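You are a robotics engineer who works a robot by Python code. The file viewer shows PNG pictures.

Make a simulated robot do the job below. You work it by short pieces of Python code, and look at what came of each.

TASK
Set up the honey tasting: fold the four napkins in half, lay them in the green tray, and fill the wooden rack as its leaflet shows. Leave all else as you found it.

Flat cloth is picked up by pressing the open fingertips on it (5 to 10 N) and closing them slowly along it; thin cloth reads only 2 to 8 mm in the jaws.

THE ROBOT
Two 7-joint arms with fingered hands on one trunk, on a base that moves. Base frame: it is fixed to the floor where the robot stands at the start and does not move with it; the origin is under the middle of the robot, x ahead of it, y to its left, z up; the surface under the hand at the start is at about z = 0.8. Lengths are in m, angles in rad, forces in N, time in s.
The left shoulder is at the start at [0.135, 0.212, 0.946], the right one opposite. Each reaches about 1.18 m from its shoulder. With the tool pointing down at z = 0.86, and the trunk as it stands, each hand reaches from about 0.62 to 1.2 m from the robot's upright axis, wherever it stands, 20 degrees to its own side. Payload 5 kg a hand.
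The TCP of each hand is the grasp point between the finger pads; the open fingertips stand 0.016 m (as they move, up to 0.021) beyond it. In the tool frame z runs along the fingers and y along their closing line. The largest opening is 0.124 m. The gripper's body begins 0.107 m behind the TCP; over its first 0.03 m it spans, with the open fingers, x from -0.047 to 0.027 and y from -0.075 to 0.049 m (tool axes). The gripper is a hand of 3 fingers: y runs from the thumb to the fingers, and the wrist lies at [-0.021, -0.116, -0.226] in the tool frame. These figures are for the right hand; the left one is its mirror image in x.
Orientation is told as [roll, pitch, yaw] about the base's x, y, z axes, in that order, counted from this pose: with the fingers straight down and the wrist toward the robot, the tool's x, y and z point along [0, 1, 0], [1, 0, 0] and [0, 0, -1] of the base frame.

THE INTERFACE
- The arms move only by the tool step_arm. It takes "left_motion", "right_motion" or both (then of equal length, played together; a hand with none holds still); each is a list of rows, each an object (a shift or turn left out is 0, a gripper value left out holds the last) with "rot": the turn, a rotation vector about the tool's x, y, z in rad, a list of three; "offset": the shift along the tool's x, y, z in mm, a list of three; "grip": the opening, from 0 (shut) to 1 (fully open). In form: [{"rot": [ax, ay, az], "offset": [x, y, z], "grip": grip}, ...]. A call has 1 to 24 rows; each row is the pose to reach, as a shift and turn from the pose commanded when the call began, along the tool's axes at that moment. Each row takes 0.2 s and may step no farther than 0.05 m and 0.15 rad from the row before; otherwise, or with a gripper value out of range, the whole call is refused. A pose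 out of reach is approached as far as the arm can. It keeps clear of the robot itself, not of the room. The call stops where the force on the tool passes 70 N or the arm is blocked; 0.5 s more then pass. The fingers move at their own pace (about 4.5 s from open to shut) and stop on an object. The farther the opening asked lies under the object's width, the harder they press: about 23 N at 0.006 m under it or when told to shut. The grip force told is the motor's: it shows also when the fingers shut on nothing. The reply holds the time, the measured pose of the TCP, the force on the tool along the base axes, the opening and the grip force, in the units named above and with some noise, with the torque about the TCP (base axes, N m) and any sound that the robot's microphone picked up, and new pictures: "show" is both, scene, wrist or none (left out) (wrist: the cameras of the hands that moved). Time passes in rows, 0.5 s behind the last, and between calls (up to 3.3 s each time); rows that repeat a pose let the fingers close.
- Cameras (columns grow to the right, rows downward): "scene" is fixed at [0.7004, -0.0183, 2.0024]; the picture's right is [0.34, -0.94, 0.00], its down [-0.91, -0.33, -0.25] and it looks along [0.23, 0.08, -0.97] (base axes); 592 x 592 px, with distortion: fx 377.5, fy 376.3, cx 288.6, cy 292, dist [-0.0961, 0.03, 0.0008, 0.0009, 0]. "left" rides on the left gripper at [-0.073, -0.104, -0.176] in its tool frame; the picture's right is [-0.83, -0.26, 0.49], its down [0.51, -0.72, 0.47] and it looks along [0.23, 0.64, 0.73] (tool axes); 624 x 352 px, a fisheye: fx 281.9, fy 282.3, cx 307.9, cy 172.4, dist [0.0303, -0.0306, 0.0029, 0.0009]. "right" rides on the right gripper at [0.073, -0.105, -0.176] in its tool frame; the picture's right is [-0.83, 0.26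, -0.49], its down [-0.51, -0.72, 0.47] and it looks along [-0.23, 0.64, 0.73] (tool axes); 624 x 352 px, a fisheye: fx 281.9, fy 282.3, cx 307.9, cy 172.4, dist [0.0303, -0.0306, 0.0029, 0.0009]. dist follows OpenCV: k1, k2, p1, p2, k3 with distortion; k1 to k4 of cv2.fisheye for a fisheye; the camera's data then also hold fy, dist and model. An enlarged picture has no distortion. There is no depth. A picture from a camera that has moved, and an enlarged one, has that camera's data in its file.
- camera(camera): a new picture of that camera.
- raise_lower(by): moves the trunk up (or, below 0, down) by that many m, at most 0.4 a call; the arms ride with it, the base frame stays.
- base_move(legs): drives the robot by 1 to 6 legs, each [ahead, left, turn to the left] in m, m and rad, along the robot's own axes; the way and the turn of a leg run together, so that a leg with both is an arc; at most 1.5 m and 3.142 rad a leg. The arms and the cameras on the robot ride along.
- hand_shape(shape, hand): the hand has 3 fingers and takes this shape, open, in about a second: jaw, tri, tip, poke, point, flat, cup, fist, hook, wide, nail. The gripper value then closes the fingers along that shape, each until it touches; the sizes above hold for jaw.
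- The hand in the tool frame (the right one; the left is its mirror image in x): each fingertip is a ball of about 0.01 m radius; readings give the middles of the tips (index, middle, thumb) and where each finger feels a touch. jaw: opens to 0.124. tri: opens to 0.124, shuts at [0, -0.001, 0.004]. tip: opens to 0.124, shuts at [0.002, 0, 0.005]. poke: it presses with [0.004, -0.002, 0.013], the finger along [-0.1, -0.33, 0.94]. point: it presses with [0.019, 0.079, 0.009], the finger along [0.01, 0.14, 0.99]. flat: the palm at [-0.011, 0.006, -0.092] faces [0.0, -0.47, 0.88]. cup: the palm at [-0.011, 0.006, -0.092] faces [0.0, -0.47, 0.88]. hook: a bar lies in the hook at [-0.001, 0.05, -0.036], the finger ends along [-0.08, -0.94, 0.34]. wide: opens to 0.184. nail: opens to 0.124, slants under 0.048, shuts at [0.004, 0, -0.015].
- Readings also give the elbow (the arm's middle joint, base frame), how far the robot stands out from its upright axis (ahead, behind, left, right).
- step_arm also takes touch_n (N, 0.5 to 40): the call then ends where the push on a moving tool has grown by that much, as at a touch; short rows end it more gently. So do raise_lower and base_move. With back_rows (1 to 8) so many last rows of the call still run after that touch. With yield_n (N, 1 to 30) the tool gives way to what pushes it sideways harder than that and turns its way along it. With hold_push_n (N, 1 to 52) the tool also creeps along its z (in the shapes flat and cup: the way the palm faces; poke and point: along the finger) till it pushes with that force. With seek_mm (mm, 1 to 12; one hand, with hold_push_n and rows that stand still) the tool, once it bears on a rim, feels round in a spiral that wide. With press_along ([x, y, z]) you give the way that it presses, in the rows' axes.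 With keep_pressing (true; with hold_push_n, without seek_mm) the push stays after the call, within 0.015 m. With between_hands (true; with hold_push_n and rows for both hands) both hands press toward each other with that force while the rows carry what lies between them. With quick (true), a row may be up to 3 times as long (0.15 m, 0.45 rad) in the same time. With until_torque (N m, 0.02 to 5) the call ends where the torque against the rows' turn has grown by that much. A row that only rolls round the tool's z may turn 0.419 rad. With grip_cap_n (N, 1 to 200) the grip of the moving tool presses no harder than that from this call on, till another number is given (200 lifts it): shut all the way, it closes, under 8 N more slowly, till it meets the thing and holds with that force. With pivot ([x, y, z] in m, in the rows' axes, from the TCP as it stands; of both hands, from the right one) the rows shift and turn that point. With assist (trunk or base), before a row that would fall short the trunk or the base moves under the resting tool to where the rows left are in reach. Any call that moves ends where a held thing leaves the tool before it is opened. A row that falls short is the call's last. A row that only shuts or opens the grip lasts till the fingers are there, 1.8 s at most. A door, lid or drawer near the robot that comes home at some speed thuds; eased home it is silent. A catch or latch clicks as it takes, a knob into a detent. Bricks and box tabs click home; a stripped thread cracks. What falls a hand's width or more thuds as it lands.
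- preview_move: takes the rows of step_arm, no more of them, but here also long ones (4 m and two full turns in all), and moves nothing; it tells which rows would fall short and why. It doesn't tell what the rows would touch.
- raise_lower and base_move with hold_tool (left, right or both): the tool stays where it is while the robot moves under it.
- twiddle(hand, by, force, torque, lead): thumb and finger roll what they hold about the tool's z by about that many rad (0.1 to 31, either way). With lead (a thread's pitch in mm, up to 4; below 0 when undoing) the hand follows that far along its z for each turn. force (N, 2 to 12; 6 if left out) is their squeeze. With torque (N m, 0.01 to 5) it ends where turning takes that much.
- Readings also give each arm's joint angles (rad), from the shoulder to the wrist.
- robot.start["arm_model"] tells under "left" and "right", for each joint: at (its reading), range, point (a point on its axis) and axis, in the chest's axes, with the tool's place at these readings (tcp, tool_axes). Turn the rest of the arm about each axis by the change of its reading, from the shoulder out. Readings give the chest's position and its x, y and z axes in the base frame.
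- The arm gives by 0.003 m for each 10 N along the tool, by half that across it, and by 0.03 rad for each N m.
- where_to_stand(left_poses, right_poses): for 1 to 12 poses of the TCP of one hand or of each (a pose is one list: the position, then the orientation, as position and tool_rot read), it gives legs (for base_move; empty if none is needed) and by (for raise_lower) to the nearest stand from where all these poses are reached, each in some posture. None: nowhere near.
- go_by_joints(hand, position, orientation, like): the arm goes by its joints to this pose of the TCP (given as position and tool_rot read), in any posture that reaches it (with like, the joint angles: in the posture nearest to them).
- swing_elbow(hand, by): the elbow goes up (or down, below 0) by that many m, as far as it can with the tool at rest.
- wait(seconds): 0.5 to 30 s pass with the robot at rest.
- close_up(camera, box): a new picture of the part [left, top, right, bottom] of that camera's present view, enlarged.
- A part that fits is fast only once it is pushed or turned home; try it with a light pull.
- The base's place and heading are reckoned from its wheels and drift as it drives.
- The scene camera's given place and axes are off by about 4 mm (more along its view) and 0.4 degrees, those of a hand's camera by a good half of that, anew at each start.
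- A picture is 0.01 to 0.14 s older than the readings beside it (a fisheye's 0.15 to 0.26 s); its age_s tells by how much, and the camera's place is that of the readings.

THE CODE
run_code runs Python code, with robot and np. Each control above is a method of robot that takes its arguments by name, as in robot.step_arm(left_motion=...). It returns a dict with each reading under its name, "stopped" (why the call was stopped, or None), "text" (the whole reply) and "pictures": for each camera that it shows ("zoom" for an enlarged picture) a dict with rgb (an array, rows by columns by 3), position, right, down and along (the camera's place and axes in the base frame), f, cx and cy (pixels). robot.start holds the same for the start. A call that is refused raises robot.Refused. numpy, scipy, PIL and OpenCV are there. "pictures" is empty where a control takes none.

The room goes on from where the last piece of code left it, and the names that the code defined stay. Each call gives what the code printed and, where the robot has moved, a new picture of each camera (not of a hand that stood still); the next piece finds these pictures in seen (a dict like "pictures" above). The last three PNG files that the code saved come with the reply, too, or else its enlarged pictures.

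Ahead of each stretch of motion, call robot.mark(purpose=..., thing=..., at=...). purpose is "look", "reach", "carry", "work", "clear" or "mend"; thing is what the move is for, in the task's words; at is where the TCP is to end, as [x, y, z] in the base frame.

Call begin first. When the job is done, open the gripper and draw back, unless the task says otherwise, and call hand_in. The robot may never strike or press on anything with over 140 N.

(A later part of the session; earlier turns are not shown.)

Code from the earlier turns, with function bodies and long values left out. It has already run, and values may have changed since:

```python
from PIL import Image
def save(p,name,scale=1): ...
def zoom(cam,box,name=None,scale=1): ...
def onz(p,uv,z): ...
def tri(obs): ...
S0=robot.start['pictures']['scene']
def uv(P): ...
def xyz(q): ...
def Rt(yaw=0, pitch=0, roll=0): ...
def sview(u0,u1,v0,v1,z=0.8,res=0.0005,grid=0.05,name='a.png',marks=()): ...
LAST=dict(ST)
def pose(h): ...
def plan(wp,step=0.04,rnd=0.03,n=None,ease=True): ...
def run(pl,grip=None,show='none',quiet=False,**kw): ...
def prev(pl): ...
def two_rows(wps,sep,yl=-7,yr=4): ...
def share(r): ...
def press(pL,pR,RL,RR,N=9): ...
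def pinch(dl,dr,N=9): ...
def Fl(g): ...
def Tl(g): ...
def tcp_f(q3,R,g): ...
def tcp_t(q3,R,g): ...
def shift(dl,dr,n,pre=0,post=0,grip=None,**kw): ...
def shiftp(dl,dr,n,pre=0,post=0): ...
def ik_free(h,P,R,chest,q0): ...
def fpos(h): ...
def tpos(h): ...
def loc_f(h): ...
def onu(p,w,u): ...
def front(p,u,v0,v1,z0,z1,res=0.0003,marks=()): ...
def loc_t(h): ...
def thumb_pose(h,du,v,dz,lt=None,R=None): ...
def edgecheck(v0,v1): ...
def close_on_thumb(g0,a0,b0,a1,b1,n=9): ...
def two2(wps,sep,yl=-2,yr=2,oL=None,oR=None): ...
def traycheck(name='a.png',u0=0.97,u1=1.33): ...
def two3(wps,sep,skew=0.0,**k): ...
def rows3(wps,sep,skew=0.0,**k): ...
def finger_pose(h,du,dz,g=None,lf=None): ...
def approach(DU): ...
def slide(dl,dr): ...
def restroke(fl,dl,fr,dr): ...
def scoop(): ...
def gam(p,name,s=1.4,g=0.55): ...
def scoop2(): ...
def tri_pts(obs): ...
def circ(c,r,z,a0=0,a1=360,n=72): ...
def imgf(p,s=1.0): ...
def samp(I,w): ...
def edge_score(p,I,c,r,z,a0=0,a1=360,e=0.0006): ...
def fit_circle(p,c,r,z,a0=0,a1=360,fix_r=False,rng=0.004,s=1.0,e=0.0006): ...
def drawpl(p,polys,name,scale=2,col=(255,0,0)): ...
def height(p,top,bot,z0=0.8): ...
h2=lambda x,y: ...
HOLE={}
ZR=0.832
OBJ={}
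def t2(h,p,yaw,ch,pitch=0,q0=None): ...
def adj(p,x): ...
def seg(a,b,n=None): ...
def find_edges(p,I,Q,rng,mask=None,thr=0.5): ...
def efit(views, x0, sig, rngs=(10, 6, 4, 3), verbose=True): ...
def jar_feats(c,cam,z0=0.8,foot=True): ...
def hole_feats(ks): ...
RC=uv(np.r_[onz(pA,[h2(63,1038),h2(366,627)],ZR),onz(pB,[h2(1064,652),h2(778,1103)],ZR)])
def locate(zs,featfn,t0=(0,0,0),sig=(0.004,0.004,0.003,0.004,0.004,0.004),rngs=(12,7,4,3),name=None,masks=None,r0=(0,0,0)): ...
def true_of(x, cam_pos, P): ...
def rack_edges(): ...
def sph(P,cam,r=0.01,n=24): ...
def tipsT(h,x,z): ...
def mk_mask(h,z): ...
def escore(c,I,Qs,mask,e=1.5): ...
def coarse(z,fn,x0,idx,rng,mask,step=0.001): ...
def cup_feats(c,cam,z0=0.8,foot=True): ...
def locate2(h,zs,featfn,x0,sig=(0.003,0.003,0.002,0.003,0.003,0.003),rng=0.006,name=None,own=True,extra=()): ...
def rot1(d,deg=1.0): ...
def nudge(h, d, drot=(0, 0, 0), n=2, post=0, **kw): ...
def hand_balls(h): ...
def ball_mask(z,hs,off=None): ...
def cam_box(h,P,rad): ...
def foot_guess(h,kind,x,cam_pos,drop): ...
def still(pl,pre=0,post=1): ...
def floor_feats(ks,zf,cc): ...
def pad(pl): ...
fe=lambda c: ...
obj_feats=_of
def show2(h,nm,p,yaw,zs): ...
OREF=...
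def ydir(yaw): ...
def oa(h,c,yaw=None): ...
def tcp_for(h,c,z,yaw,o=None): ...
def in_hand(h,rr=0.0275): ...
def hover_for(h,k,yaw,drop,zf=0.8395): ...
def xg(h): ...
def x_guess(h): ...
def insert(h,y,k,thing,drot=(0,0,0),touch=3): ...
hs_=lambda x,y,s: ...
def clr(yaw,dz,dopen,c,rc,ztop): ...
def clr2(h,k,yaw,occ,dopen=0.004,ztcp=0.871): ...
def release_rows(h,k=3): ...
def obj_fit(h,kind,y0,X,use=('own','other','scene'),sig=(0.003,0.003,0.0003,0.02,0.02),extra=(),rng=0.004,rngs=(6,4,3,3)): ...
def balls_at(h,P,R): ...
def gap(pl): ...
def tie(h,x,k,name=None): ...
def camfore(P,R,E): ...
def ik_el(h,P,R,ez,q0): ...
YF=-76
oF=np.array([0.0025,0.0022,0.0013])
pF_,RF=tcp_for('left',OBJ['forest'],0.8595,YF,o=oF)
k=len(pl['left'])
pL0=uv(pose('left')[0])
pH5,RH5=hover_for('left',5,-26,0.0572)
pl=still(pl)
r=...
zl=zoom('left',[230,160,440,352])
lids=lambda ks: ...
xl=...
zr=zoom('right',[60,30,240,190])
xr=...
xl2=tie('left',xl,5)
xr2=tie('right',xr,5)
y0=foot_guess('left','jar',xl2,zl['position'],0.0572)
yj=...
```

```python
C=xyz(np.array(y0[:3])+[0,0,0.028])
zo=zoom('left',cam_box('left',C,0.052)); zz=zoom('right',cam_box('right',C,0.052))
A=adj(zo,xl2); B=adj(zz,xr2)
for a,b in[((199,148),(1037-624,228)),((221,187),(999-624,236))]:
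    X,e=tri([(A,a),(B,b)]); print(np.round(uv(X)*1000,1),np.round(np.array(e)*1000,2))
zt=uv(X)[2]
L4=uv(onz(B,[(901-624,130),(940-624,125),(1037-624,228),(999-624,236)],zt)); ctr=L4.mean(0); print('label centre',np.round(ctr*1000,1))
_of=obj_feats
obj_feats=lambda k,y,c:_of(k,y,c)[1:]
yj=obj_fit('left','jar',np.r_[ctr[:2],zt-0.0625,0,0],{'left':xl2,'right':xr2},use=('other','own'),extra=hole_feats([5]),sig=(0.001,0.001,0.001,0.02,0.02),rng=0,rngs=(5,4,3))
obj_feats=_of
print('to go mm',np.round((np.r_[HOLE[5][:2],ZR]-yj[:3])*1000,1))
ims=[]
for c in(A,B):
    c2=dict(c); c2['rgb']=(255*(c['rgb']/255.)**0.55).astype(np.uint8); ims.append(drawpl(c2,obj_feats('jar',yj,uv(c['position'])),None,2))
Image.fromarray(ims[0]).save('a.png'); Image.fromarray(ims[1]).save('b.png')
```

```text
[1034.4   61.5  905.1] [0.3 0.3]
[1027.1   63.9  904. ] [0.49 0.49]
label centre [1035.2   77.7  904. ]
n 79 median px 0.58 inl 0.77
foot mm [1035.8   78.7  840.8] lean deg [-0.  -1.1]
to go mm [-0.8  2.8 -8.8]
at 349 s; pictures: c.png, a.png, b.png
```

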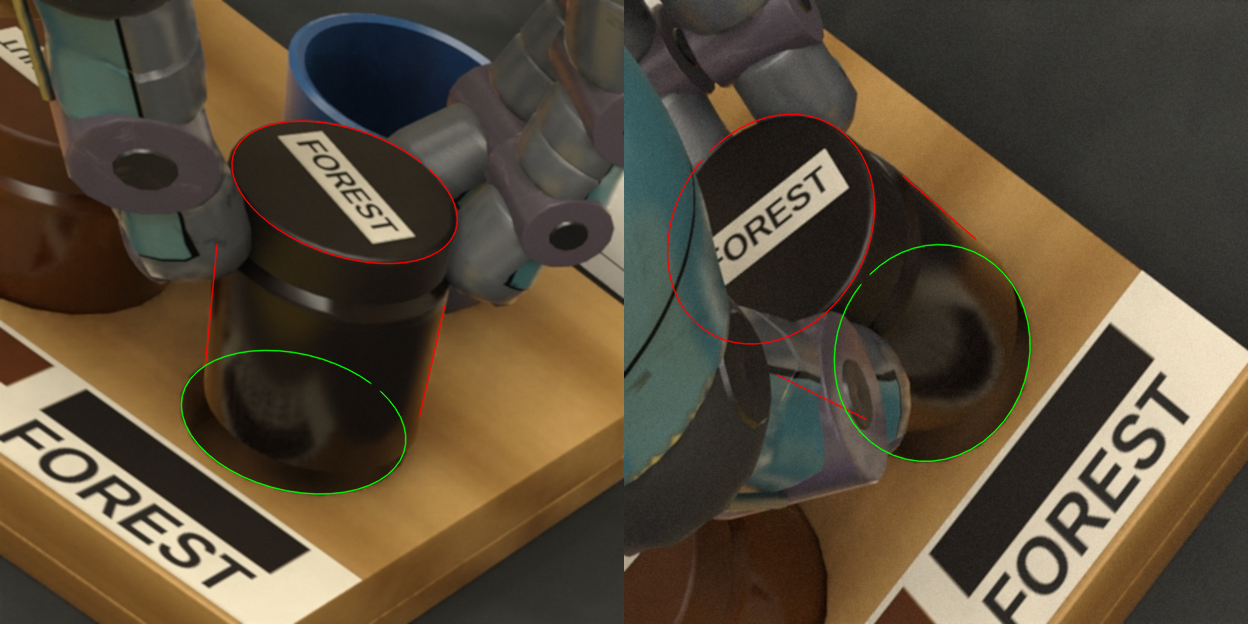

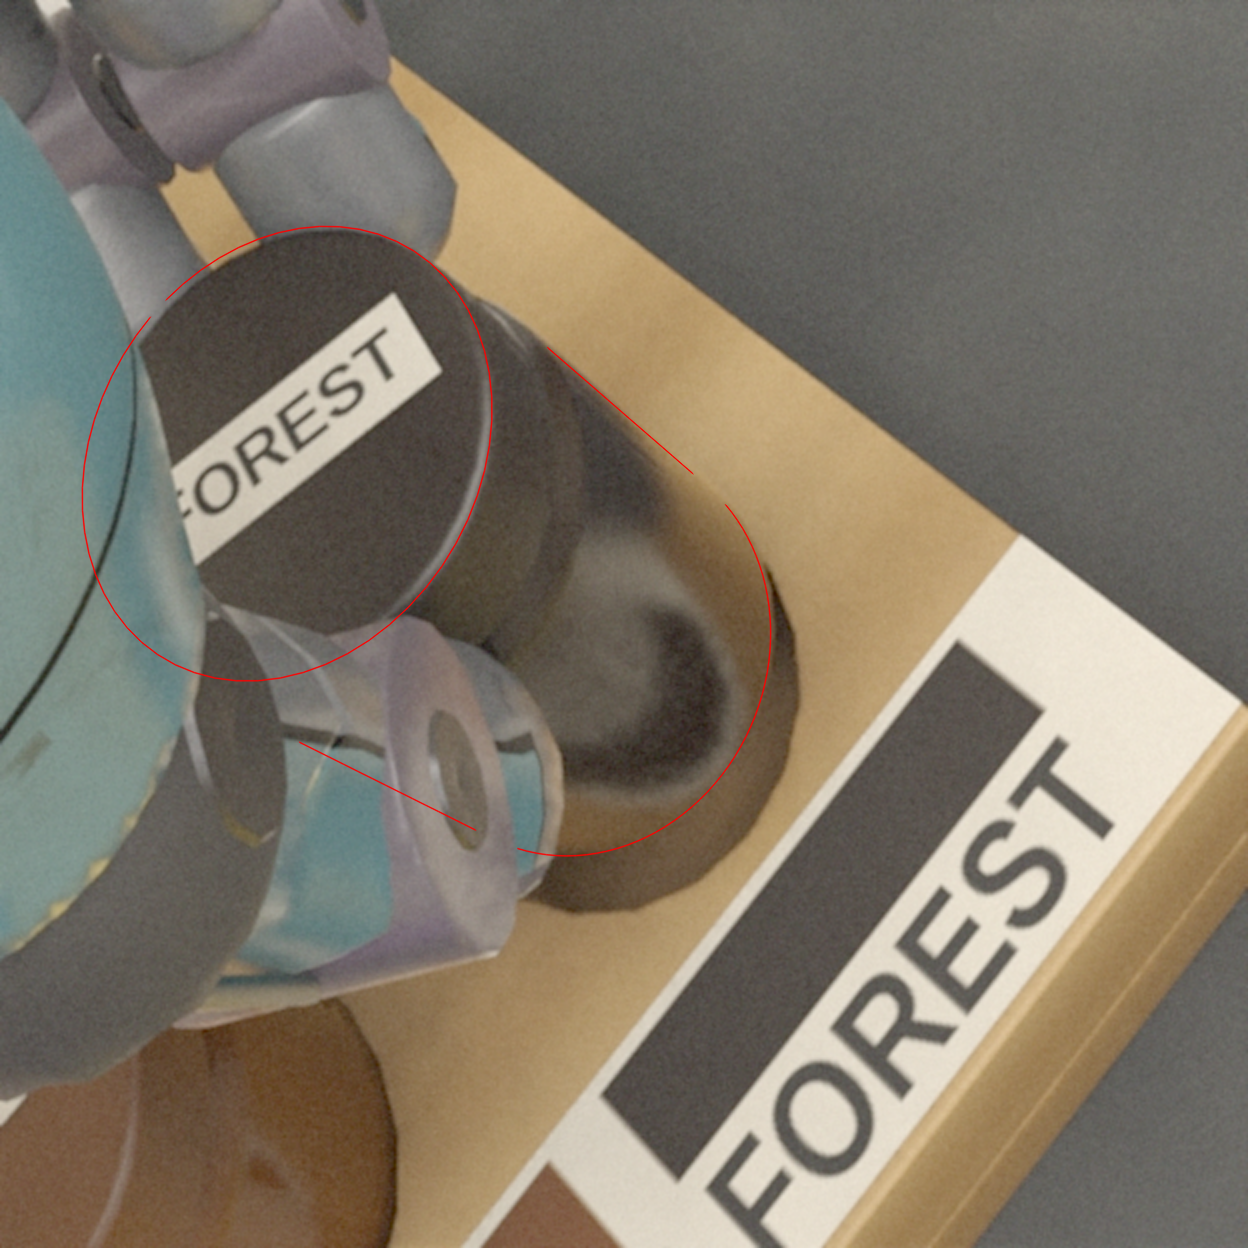

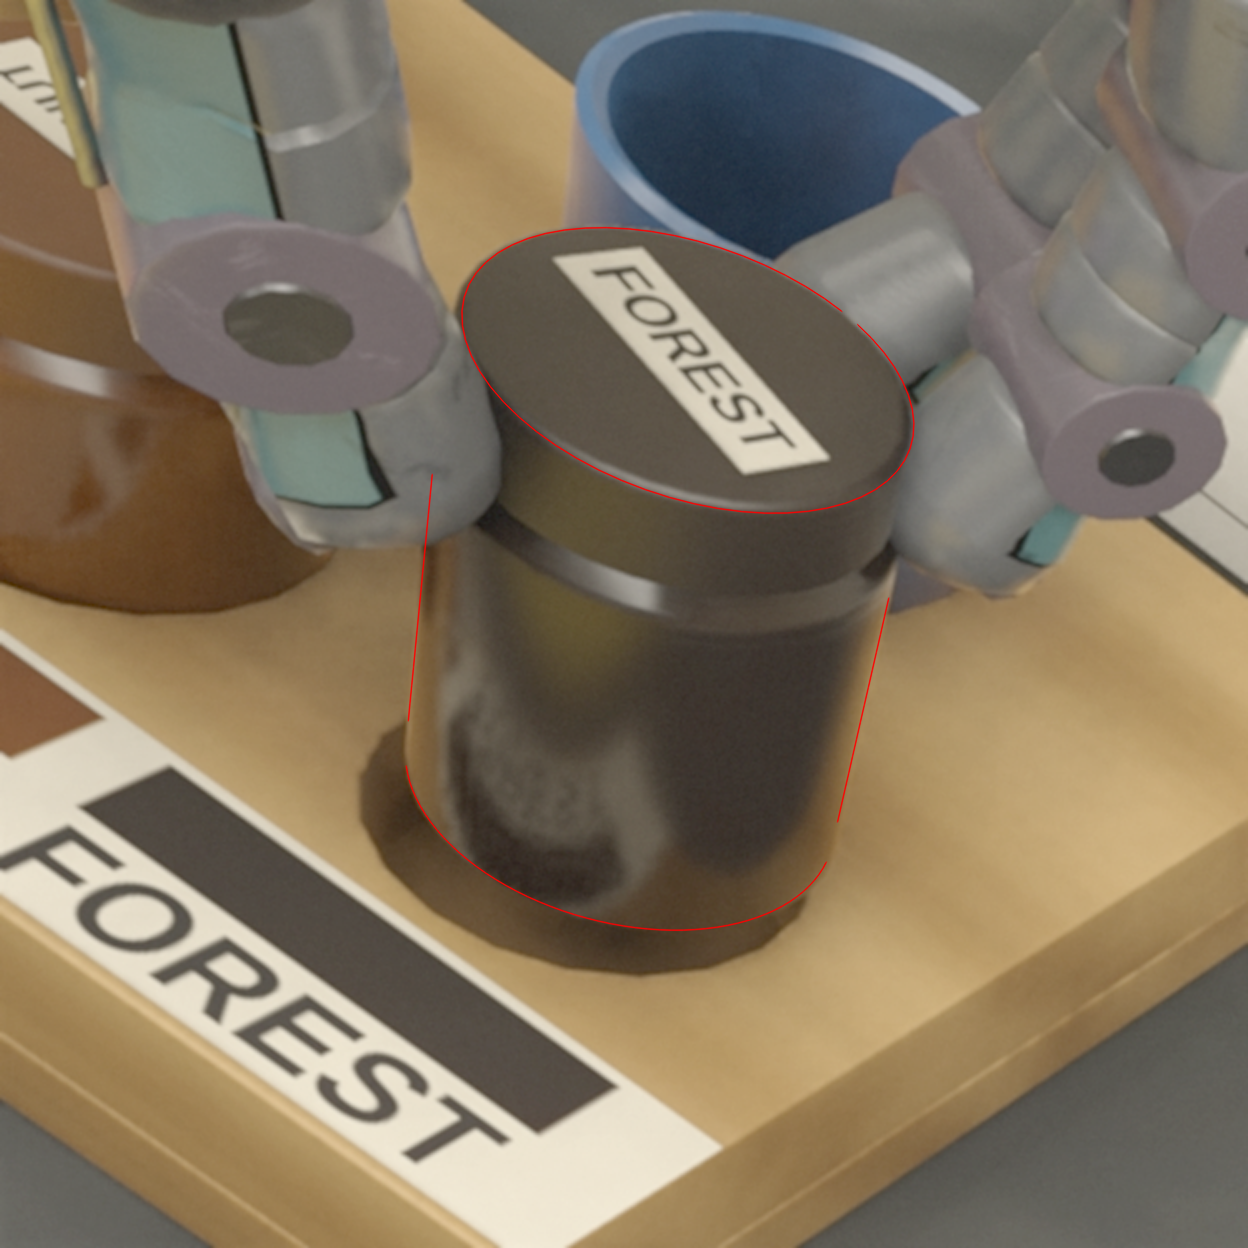

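```python
print(yj, HOLE[5], pose('left'))
```

```text
[ 1.0358  0.0787  0.8408 -0.0007 -0.0189] [1.035  0.0815 0.0221] (array([ 1.0307, -0.194 ,  0.8994]), array([[ 0.6458,  0.7635,  0.0033],
       [ 0.7635, -0.6457, -0.0054],
       [-0.002 ,  0.006 , -1.    ]]))
at 349 s; pictures: none, as the robot has not moved
```

```python
r=insert('left',yj,5,'forest jar',touch=4)
print(r['text'])
```

```text
t 351.0 stopped stopped in row 8 (left hand): the force on the tool changed by as much as was asked; the commanded pose now lies on the row's line, as far along as the tool got
left uvz [1.0443 0.087  0.8736] rpy [ -0.1  -0.3 -25. ] F [-0.1, -0.1, -0.4] open 0.0281 gf 12.0 elbow [0.75 0.53 1.22] q [ 2.34  0.12 -1.96  1.36  1.27 -0.83  1.03]
{'left_touch': [[-0.0062, 0.0167, 0.0064], [0.0109, 0.016, 0.0054], [0.0012, -0.0218, 0.0044]], "left joints allow a turn about the tool's z of": [1.745, -1.92], 'stopped in row 8 (left hand)': "the force on the tool changed by as much as was asked; the commanded pose now lies on the row's line, as far along as the tool got"}
sank 25.8 of 26.8 mm
time: 351.0
left_position: [1.0304, -0.1907, 0.8736]
left_tool_rot: [-0.002, -0.006, -0.703]
left_wrist_force: [-0.1, -0.1, -0.4]
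left_wrist_torque: [0.03, -0.03, 0.05]
left_opening: 0.0281
left_gripper_force: 12.0
left_shape: jaw
left_fingertips: [[-0.0083, 0.0238, 0.0053], [0.0165, 0.0219, 0.0055], [-0.0004, -0.029, 0.0044]]
left_touch: [[-0.0062, 0.0167, 0.0064], [0.0109, 0.016, 0.0054], [0.0012, -0.0218, 0.0044]]
left_joint angles: [2.337, 0.115, -1.957, 1.36, 1.267, -0.833, 1.028]
left_elbow: [0.8619, 0.3163, 1.223]
right_position: [0.8549, -0.3984, 0.9908]
right_tool_rot: [-0.002, -0.087, -0.09]
right_wrist_force: [-0.1, -0.6, -0.2]
right_wrist_torque: [0.09, -0.05, 0.06]
right_opening: 0.0748
right_gripper_force: 0.0
right_shape: jaw
right_fingertips: [[0.0089, 0.0463, 0.0054], [-0.0152, 0.046, 0.0042], [0.0002, -0.0481, 0.0038]]
right_joint angles: [1.229, 1.126, -0.258, 1.88, 1.147, -1.37, 0.243]
right_elbow: [0.3288, -0.4438, 0.9979]
left joints allow a turn about the tool's z of: [1.745, -1.92]
trunk travel left (down, up): [-0.339, 0.225]
robot x, y, heading: [0.2554, 0.2379, -0.264]
stands out: [0.93, 0.29, 0.32, 0.73]
chest position: [0.3279, 0.2187, 1.1578]
chest axes: [[0.8086, -0.2184, -0.5463], [0.2608, 0.9654, 0.0], [0.5274, -0.1425, 0.8376]]
stopped in row 8 (left hand): the force on the tool changed by as much as was asked; the commanded pose now lies on the row's line, as far along as the tool got
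at 351 s; pictures: scene, left
```

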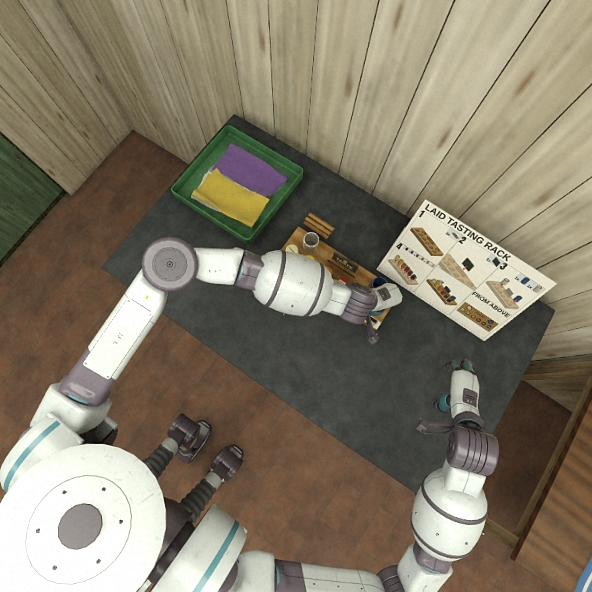

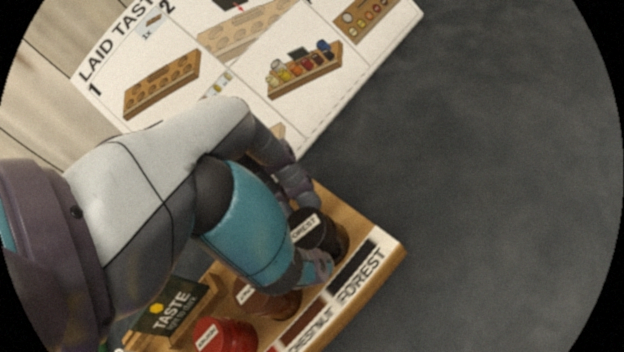

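```python
zoom('left',[250,170,410,330],'z1.png',5)
P,R=pose('left')
wp=[(uv(P)+[0,0,0.055],R),([0.98,0.20,0.975],Rt(-22,0)),([0.90,0.38,1.0],Rt(-15,0))]
pl=plan({'left':wp},step=0.035,rnd=0.03)
r=prev(pl)
for p,R_ in pl['left']: print(uv(p).round(3))
```

```text
every row is in reach
left fingertips at the last pose, as now bent (base frame): [[0.984, 0.111, 0.996], [0.994, 0.133, 0.996], [0.942, 0.144, 0.997]]
[1.044 0.087 0.885]
[1.044 0.087 0.906]
[1.038 0.098 0.93 ]
[1.024 0.122 0.943]
[1.009 0.148 0.954]
[0.994 0.175 0.965]
[0.979 0.203 0.974]
[0.966 0.232 0.979]
[0.953 0.262 0.984]
[0.94  0.291 0.988]
[0.926 0.321 0.992]
[0.913 0.35  0.996]
[0.904 0.37  0.999]
[0.9  0.38 1.  ]
at 351 s; pictures: scene
```

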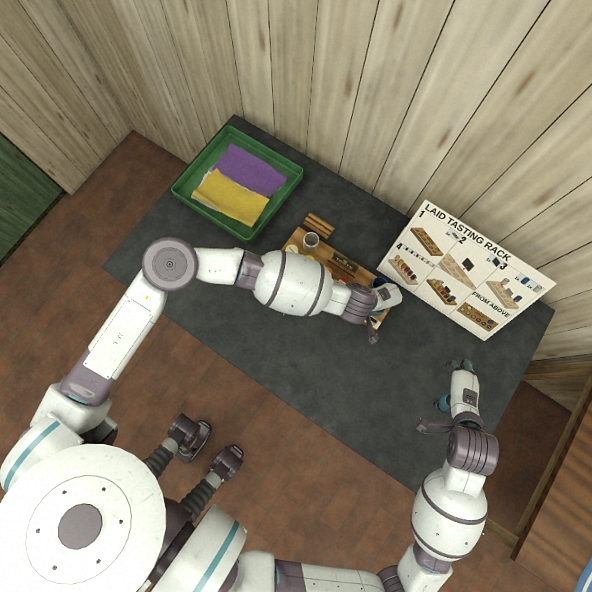

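View z1.png

```text
The path z1.png is not an absolute path, it should start with `/`. Maybe you meant /z1.png?
```

```python
import os; print(os.getcwd())
zoom('left',[250,170,410,330],'zz1.png',5)
try:
    zoom('right',[0,0,624,352],'zz2.png',2)
except Exception as e: print(e)
```

```text
/workdir/runs/start0
at 351 s; pictures: zz2.png
```

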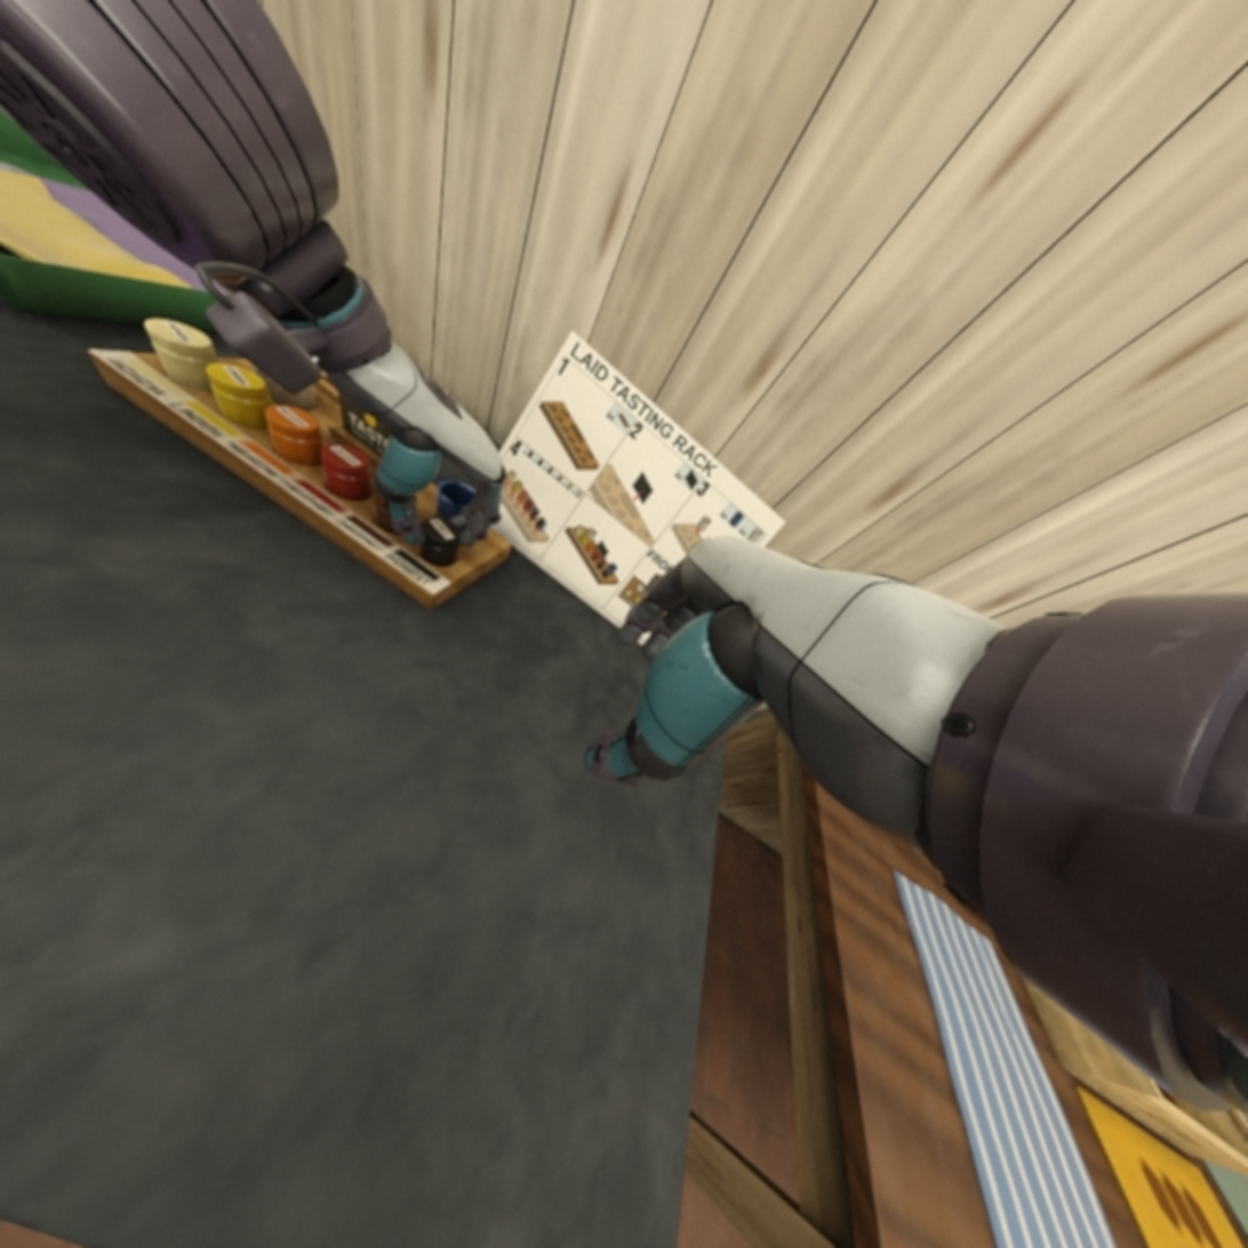

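```python
P,R=pose('left')
wp=[(uv(P)+[0,0,0.075],R),([0.96,0.16,0.985],Rt(-20,0)),([0.86,0.36,1.0],Rt(-10,0))]
pl=plan({'left':wp},step=0.035,rnd=0.025)
ps=[(P,R),(P+[0,0,0.0005],R),(P+[0,0,0.003],R)]+pl['left']
g=[0.32]*7+[0.6]*(len(ps)-7)
for (p,R_),gg in zip(ps,g): print(uv(p).round(3),gg)
r=prev({'left':ps})
if 'every row is in reach' in r['text']:
    robot.mark(purpose='clear',thing='forest jar',at=[float(a) for a in ps[-1][0]])
    r=run({'left':ps},grip=g)
```

```text
[1.044 0.087 0.874] 0.32
[1.044 0.087 0.874] 0.32
[1.044 0.087 0.877] 0.32
[1.044 0.087 0.885] 0.32
[1.044 0.087 0.906] 0.32
[1.043 0.088 0.937] 0.32
[1.028 0.101 0.955] 0.32
[1.005 0.121 0.965] 0.6
[0.982 0.141 0.975] 0.6
[0.961 0.162 0.984] 0.6
[0.946 0.189 0.987] 0.6
[0.931 0.217 0.989] 0.6
[0.917 0.246 0.991] 0.6
[0.903 0.274 0.994] 0.6
[0.889 0.303 0.996] 0.6
[0.874 0.331 0.998] 0.6
[0.865 0.35  0.999] 0.6
[0.86 0.36 1.  ] 0.6
every row is in reach
left fingertips at the last pose, as now bent (base frame): [[0.941, 0.103, 0.996], [0.95, 0.126, 0.996], [0.897, 0.133, 0.997]]
t 355.9 stopped None
left uvz [0.8587 0.3591 1.0007] rpy [ 0.2  0.2 -9.7] F [0.1, -0.4, 0.7] open 0.0748 gf 0.0 elbow [0.61 0.81 1.31] q [ 2.63  0.75 -1.93  2.17  1.21 -1.16  1.36]
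{"left joints allow a turn about the tool's z of": [4.014, -1.92]}
at 356 s; pictures: scene, left
```

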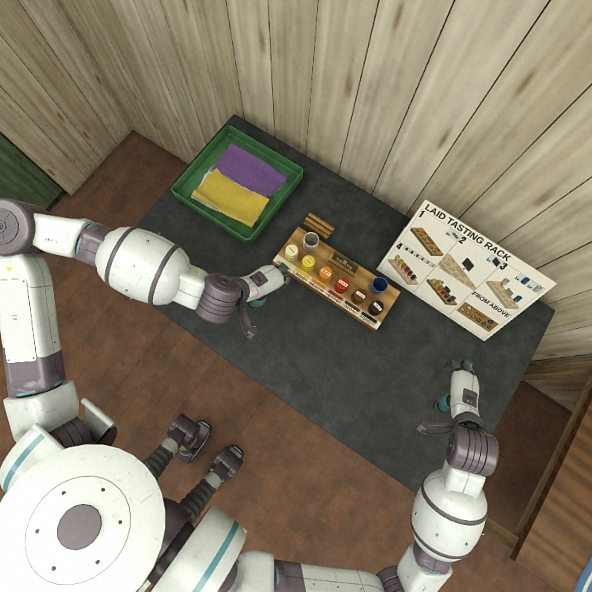

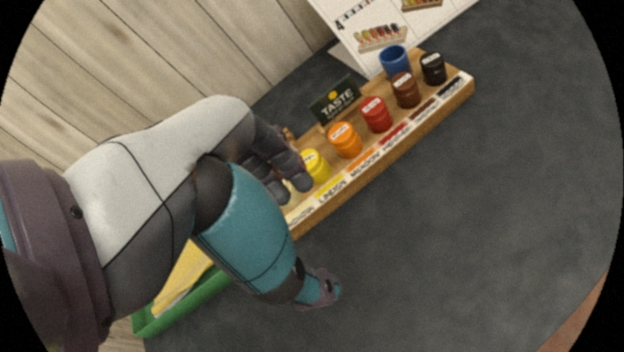

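```python
from PIL import Image
for nm,box in (('f1.png',[265,200,415,350]),('f2.png',[375,180,560,365]),('f3.png',[160,110,310,260])):
    z=robot.close_up(camera='scene',box=box)['pictures']['zoom']
    im=Image.fromarray(z['rgb']); im=im.resize((1100,int(1100*im.size[1]/im.size[0])),Image.LANCZOS); im.save(nm)
```

```text
at 356 s; pictures: f1.png, f2.png, f3.png
```

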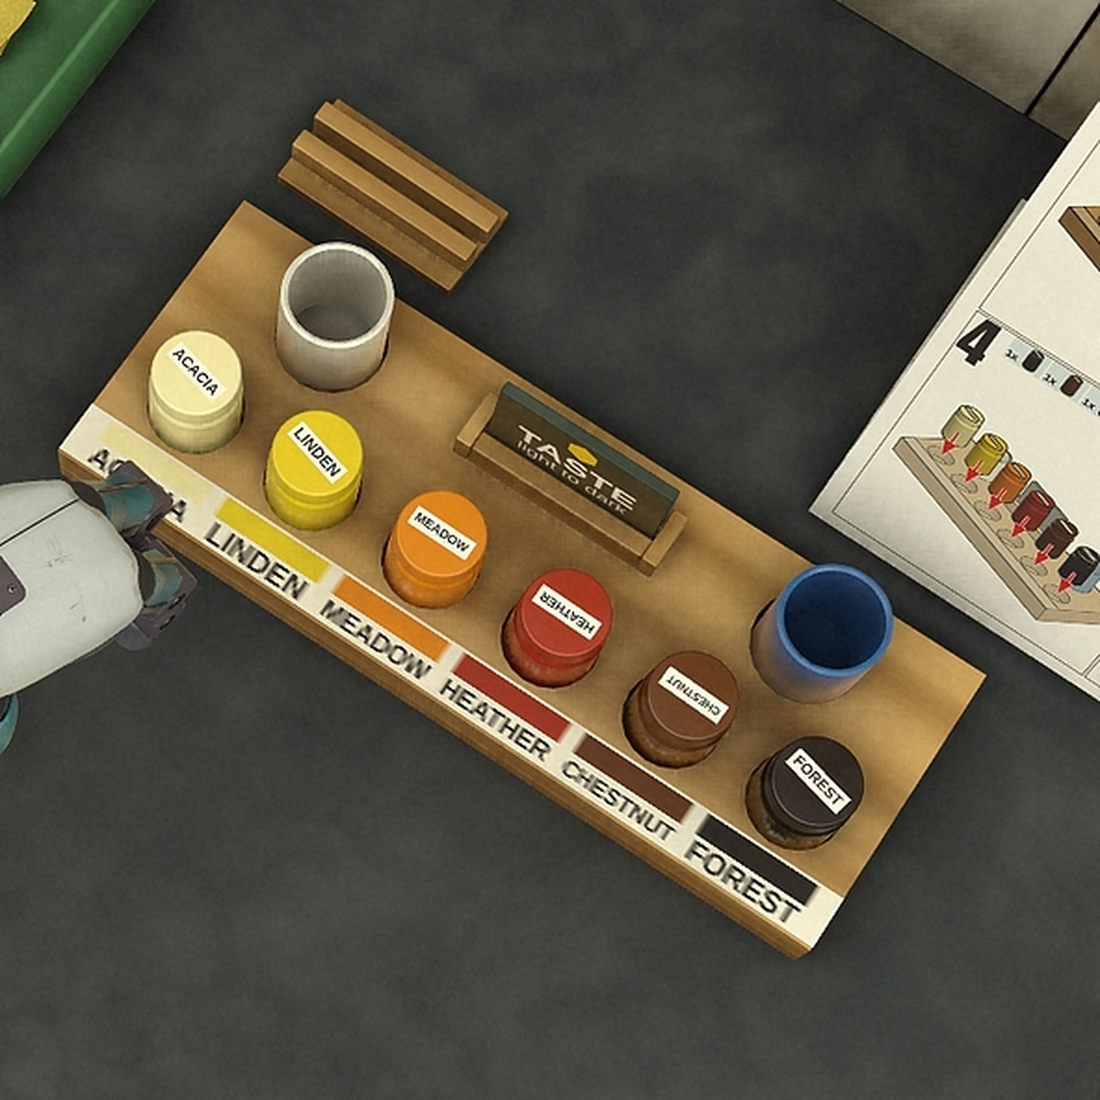

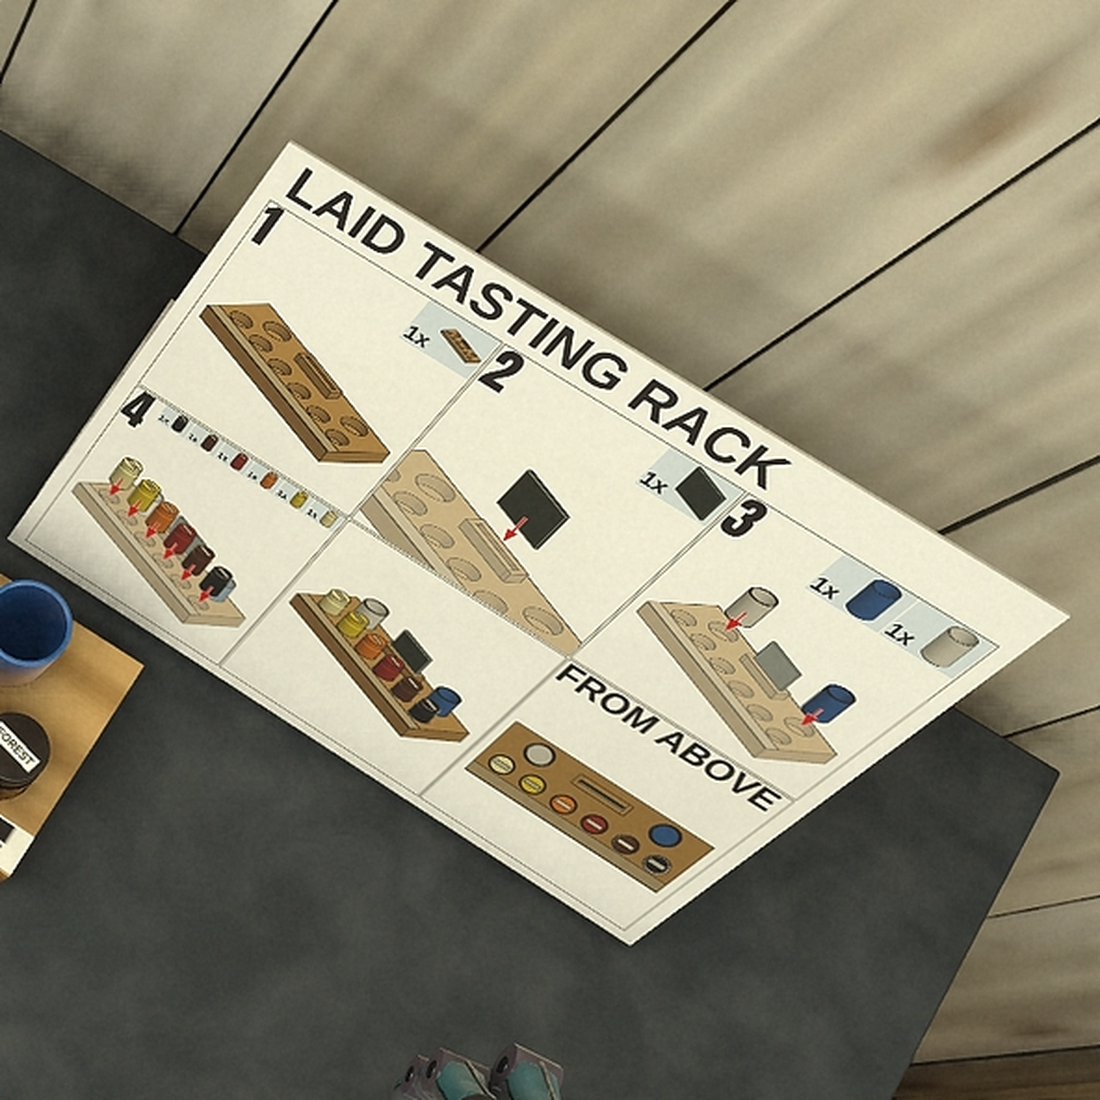

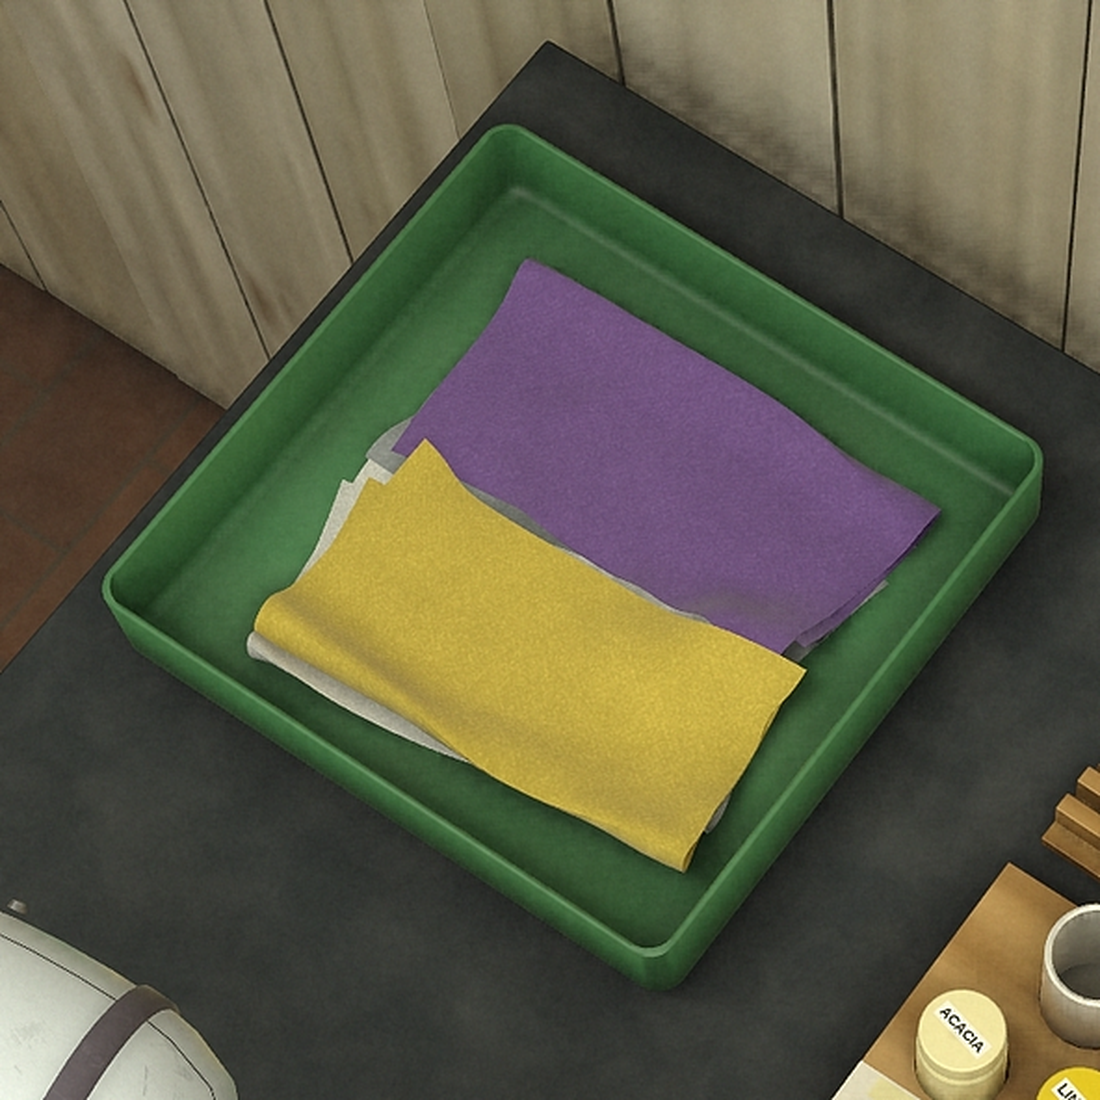

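```python
now=robot.camera(camera='scene')['pictures']['scene']
s0=S0['rgb'] if isinstance(S0,dict) and 'rgb' in S0 else S0
a=Image.fromarray(np.asarray(s0)).crop((90,100,570,500)).resize((960,800),Image.LANCZOS)
b=Image.fromarray(now['rgb']).crop((90,100,570,500)).resize((960,800),Image.LANCZOS)
im=Image.new('RGB',(1920,800)); im.paste(a,(0,0)); im.paste(b,(960,0)); im.save('g1.png')
z=robot.close_up(camera='left',box=[290,30,490,210])['pictures']['zoom']; save(z,'g2.png',1.6)
z=robot.close_up(camera='right',box=[80,0,260,150])['pictures']['zoom']; save(z,'g3.png',1.6)
```

```text
at 356 s; pictures: g1.png, g2.png, g3.png
```

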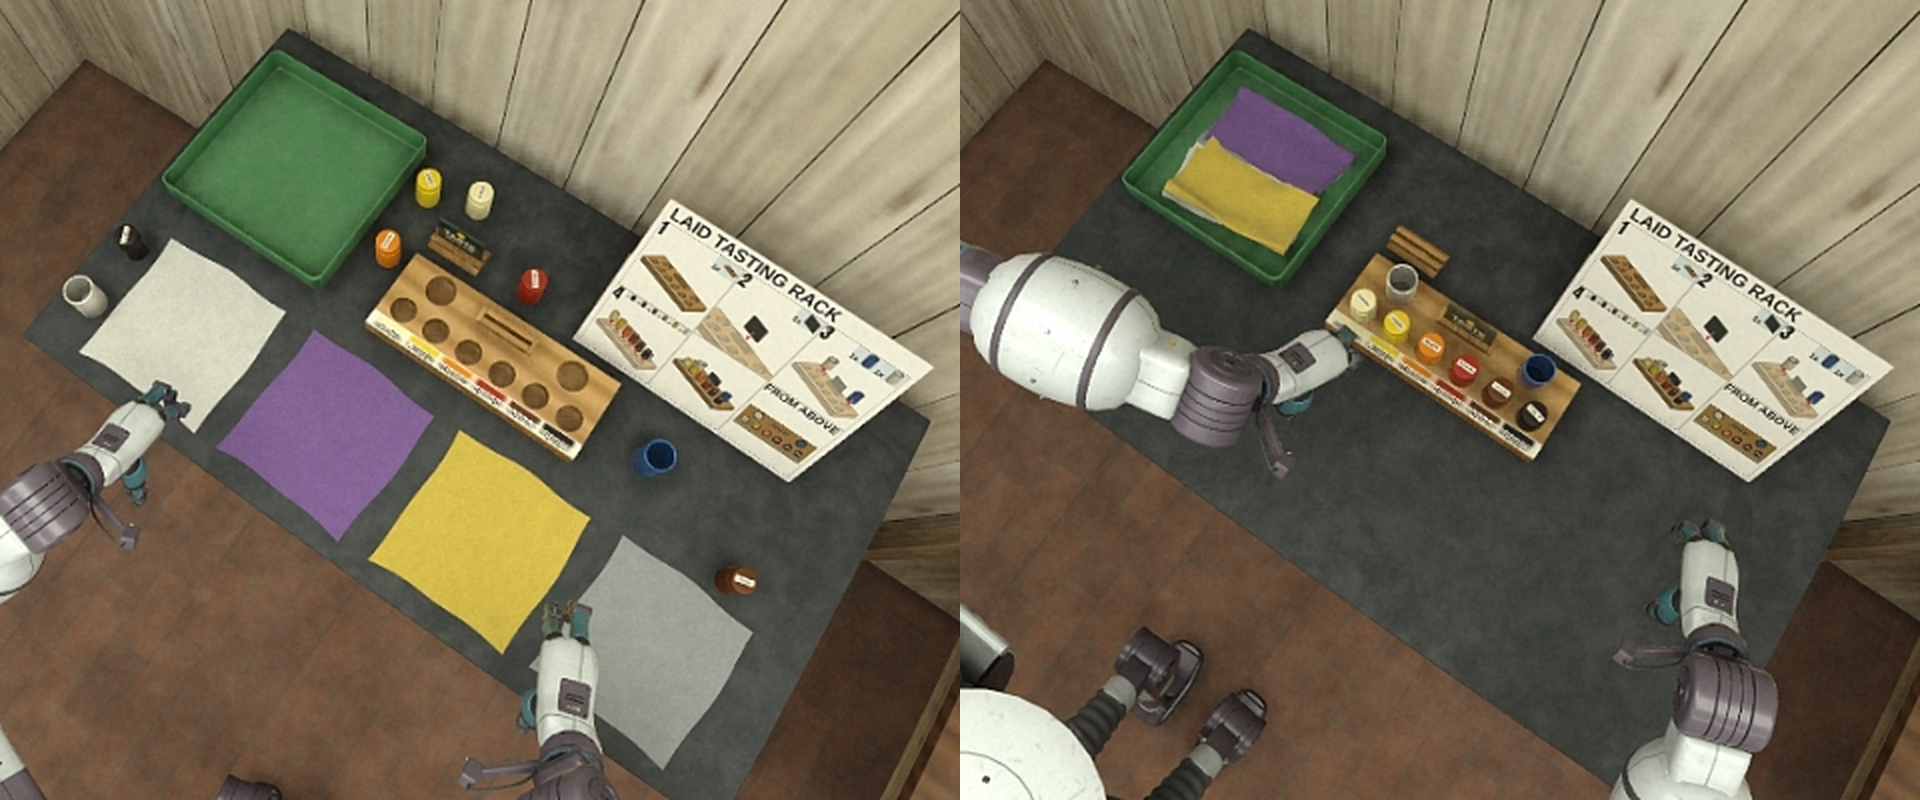

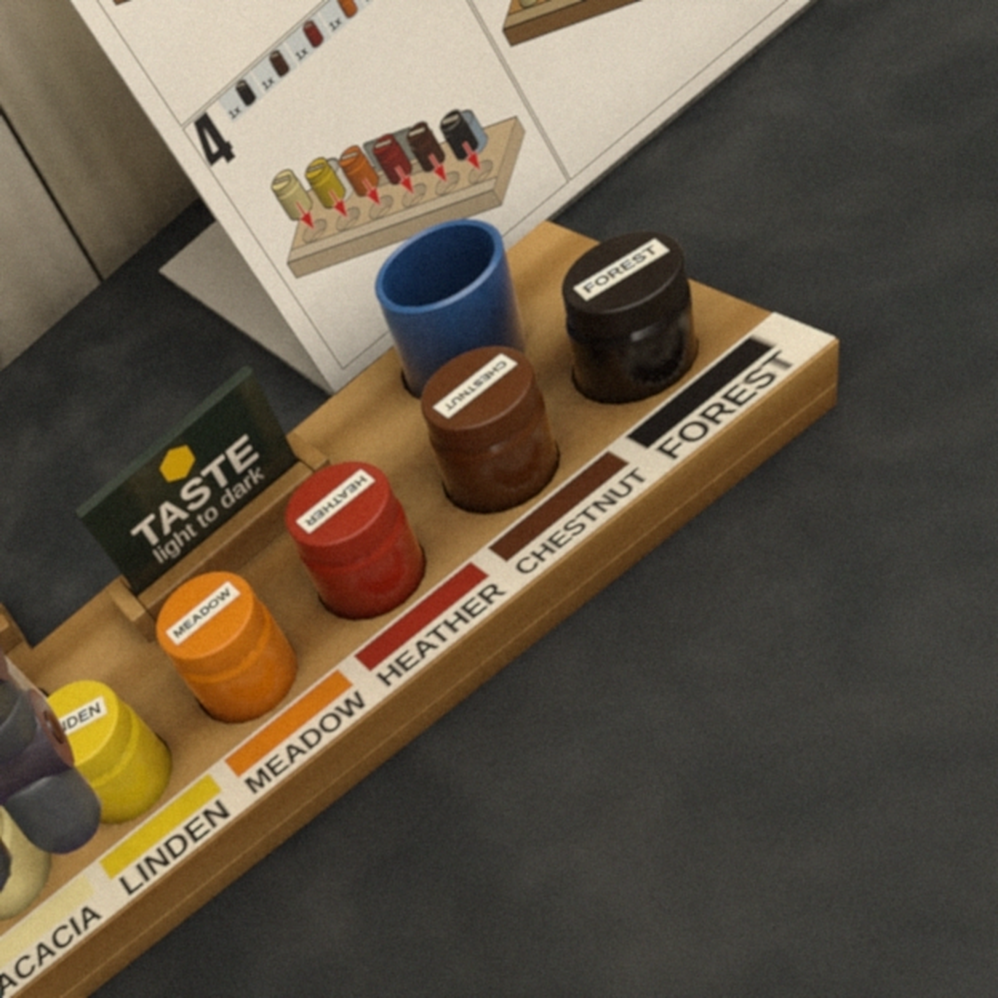

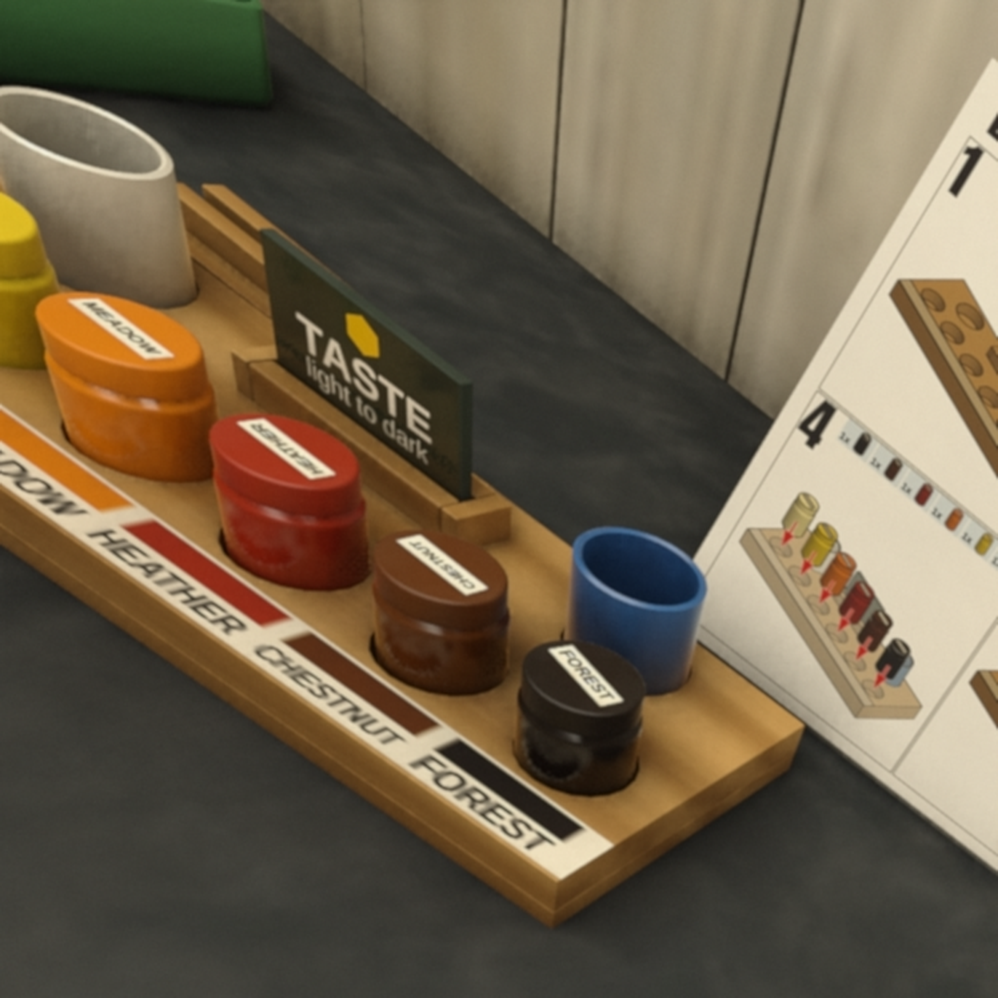

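```python
try: traycheck()
except Exception as e: print(e)
```

```text
at 356 s; pictures: a.png
```

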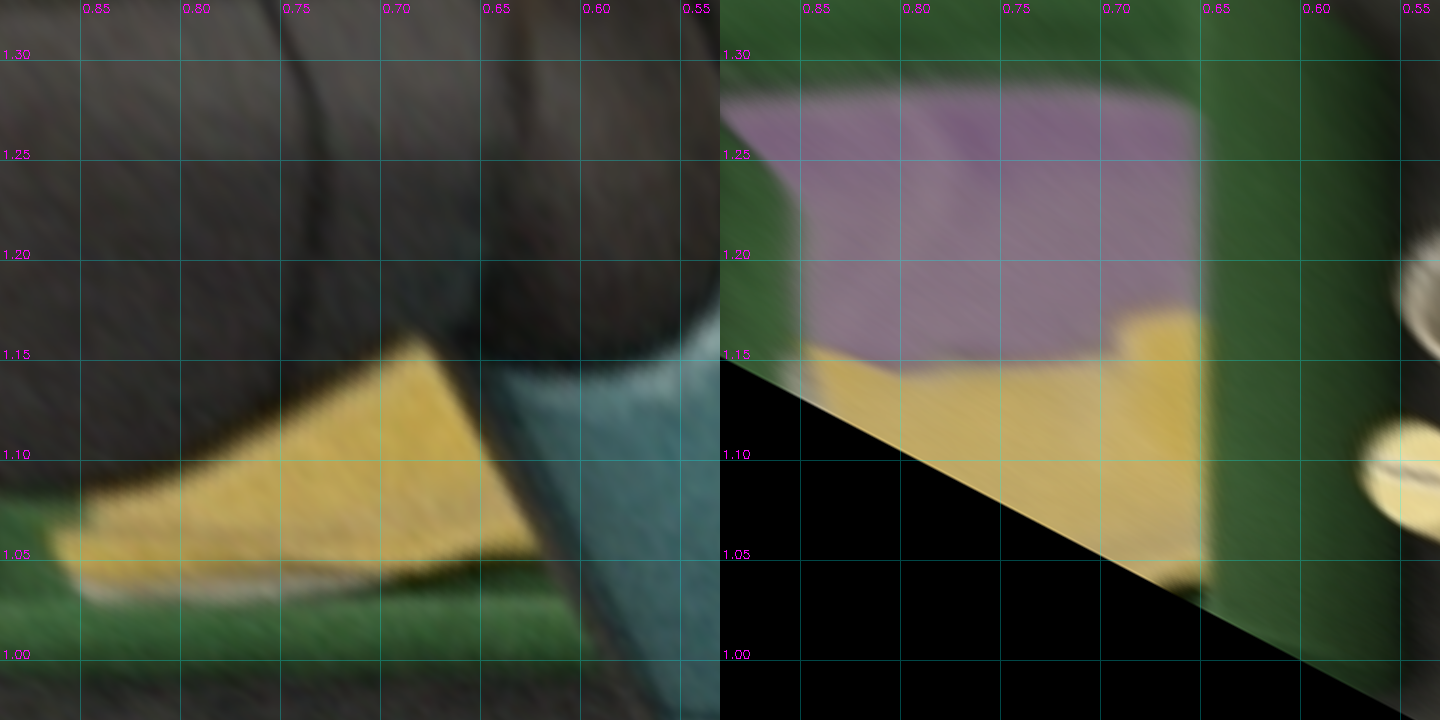

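```python
p=sview(0.97,1.33,0.55,0.92,z=0.81,res=0.0003,grid=0.05,name='a.png')
```

```text
at 356 s; pictures: a.png
```

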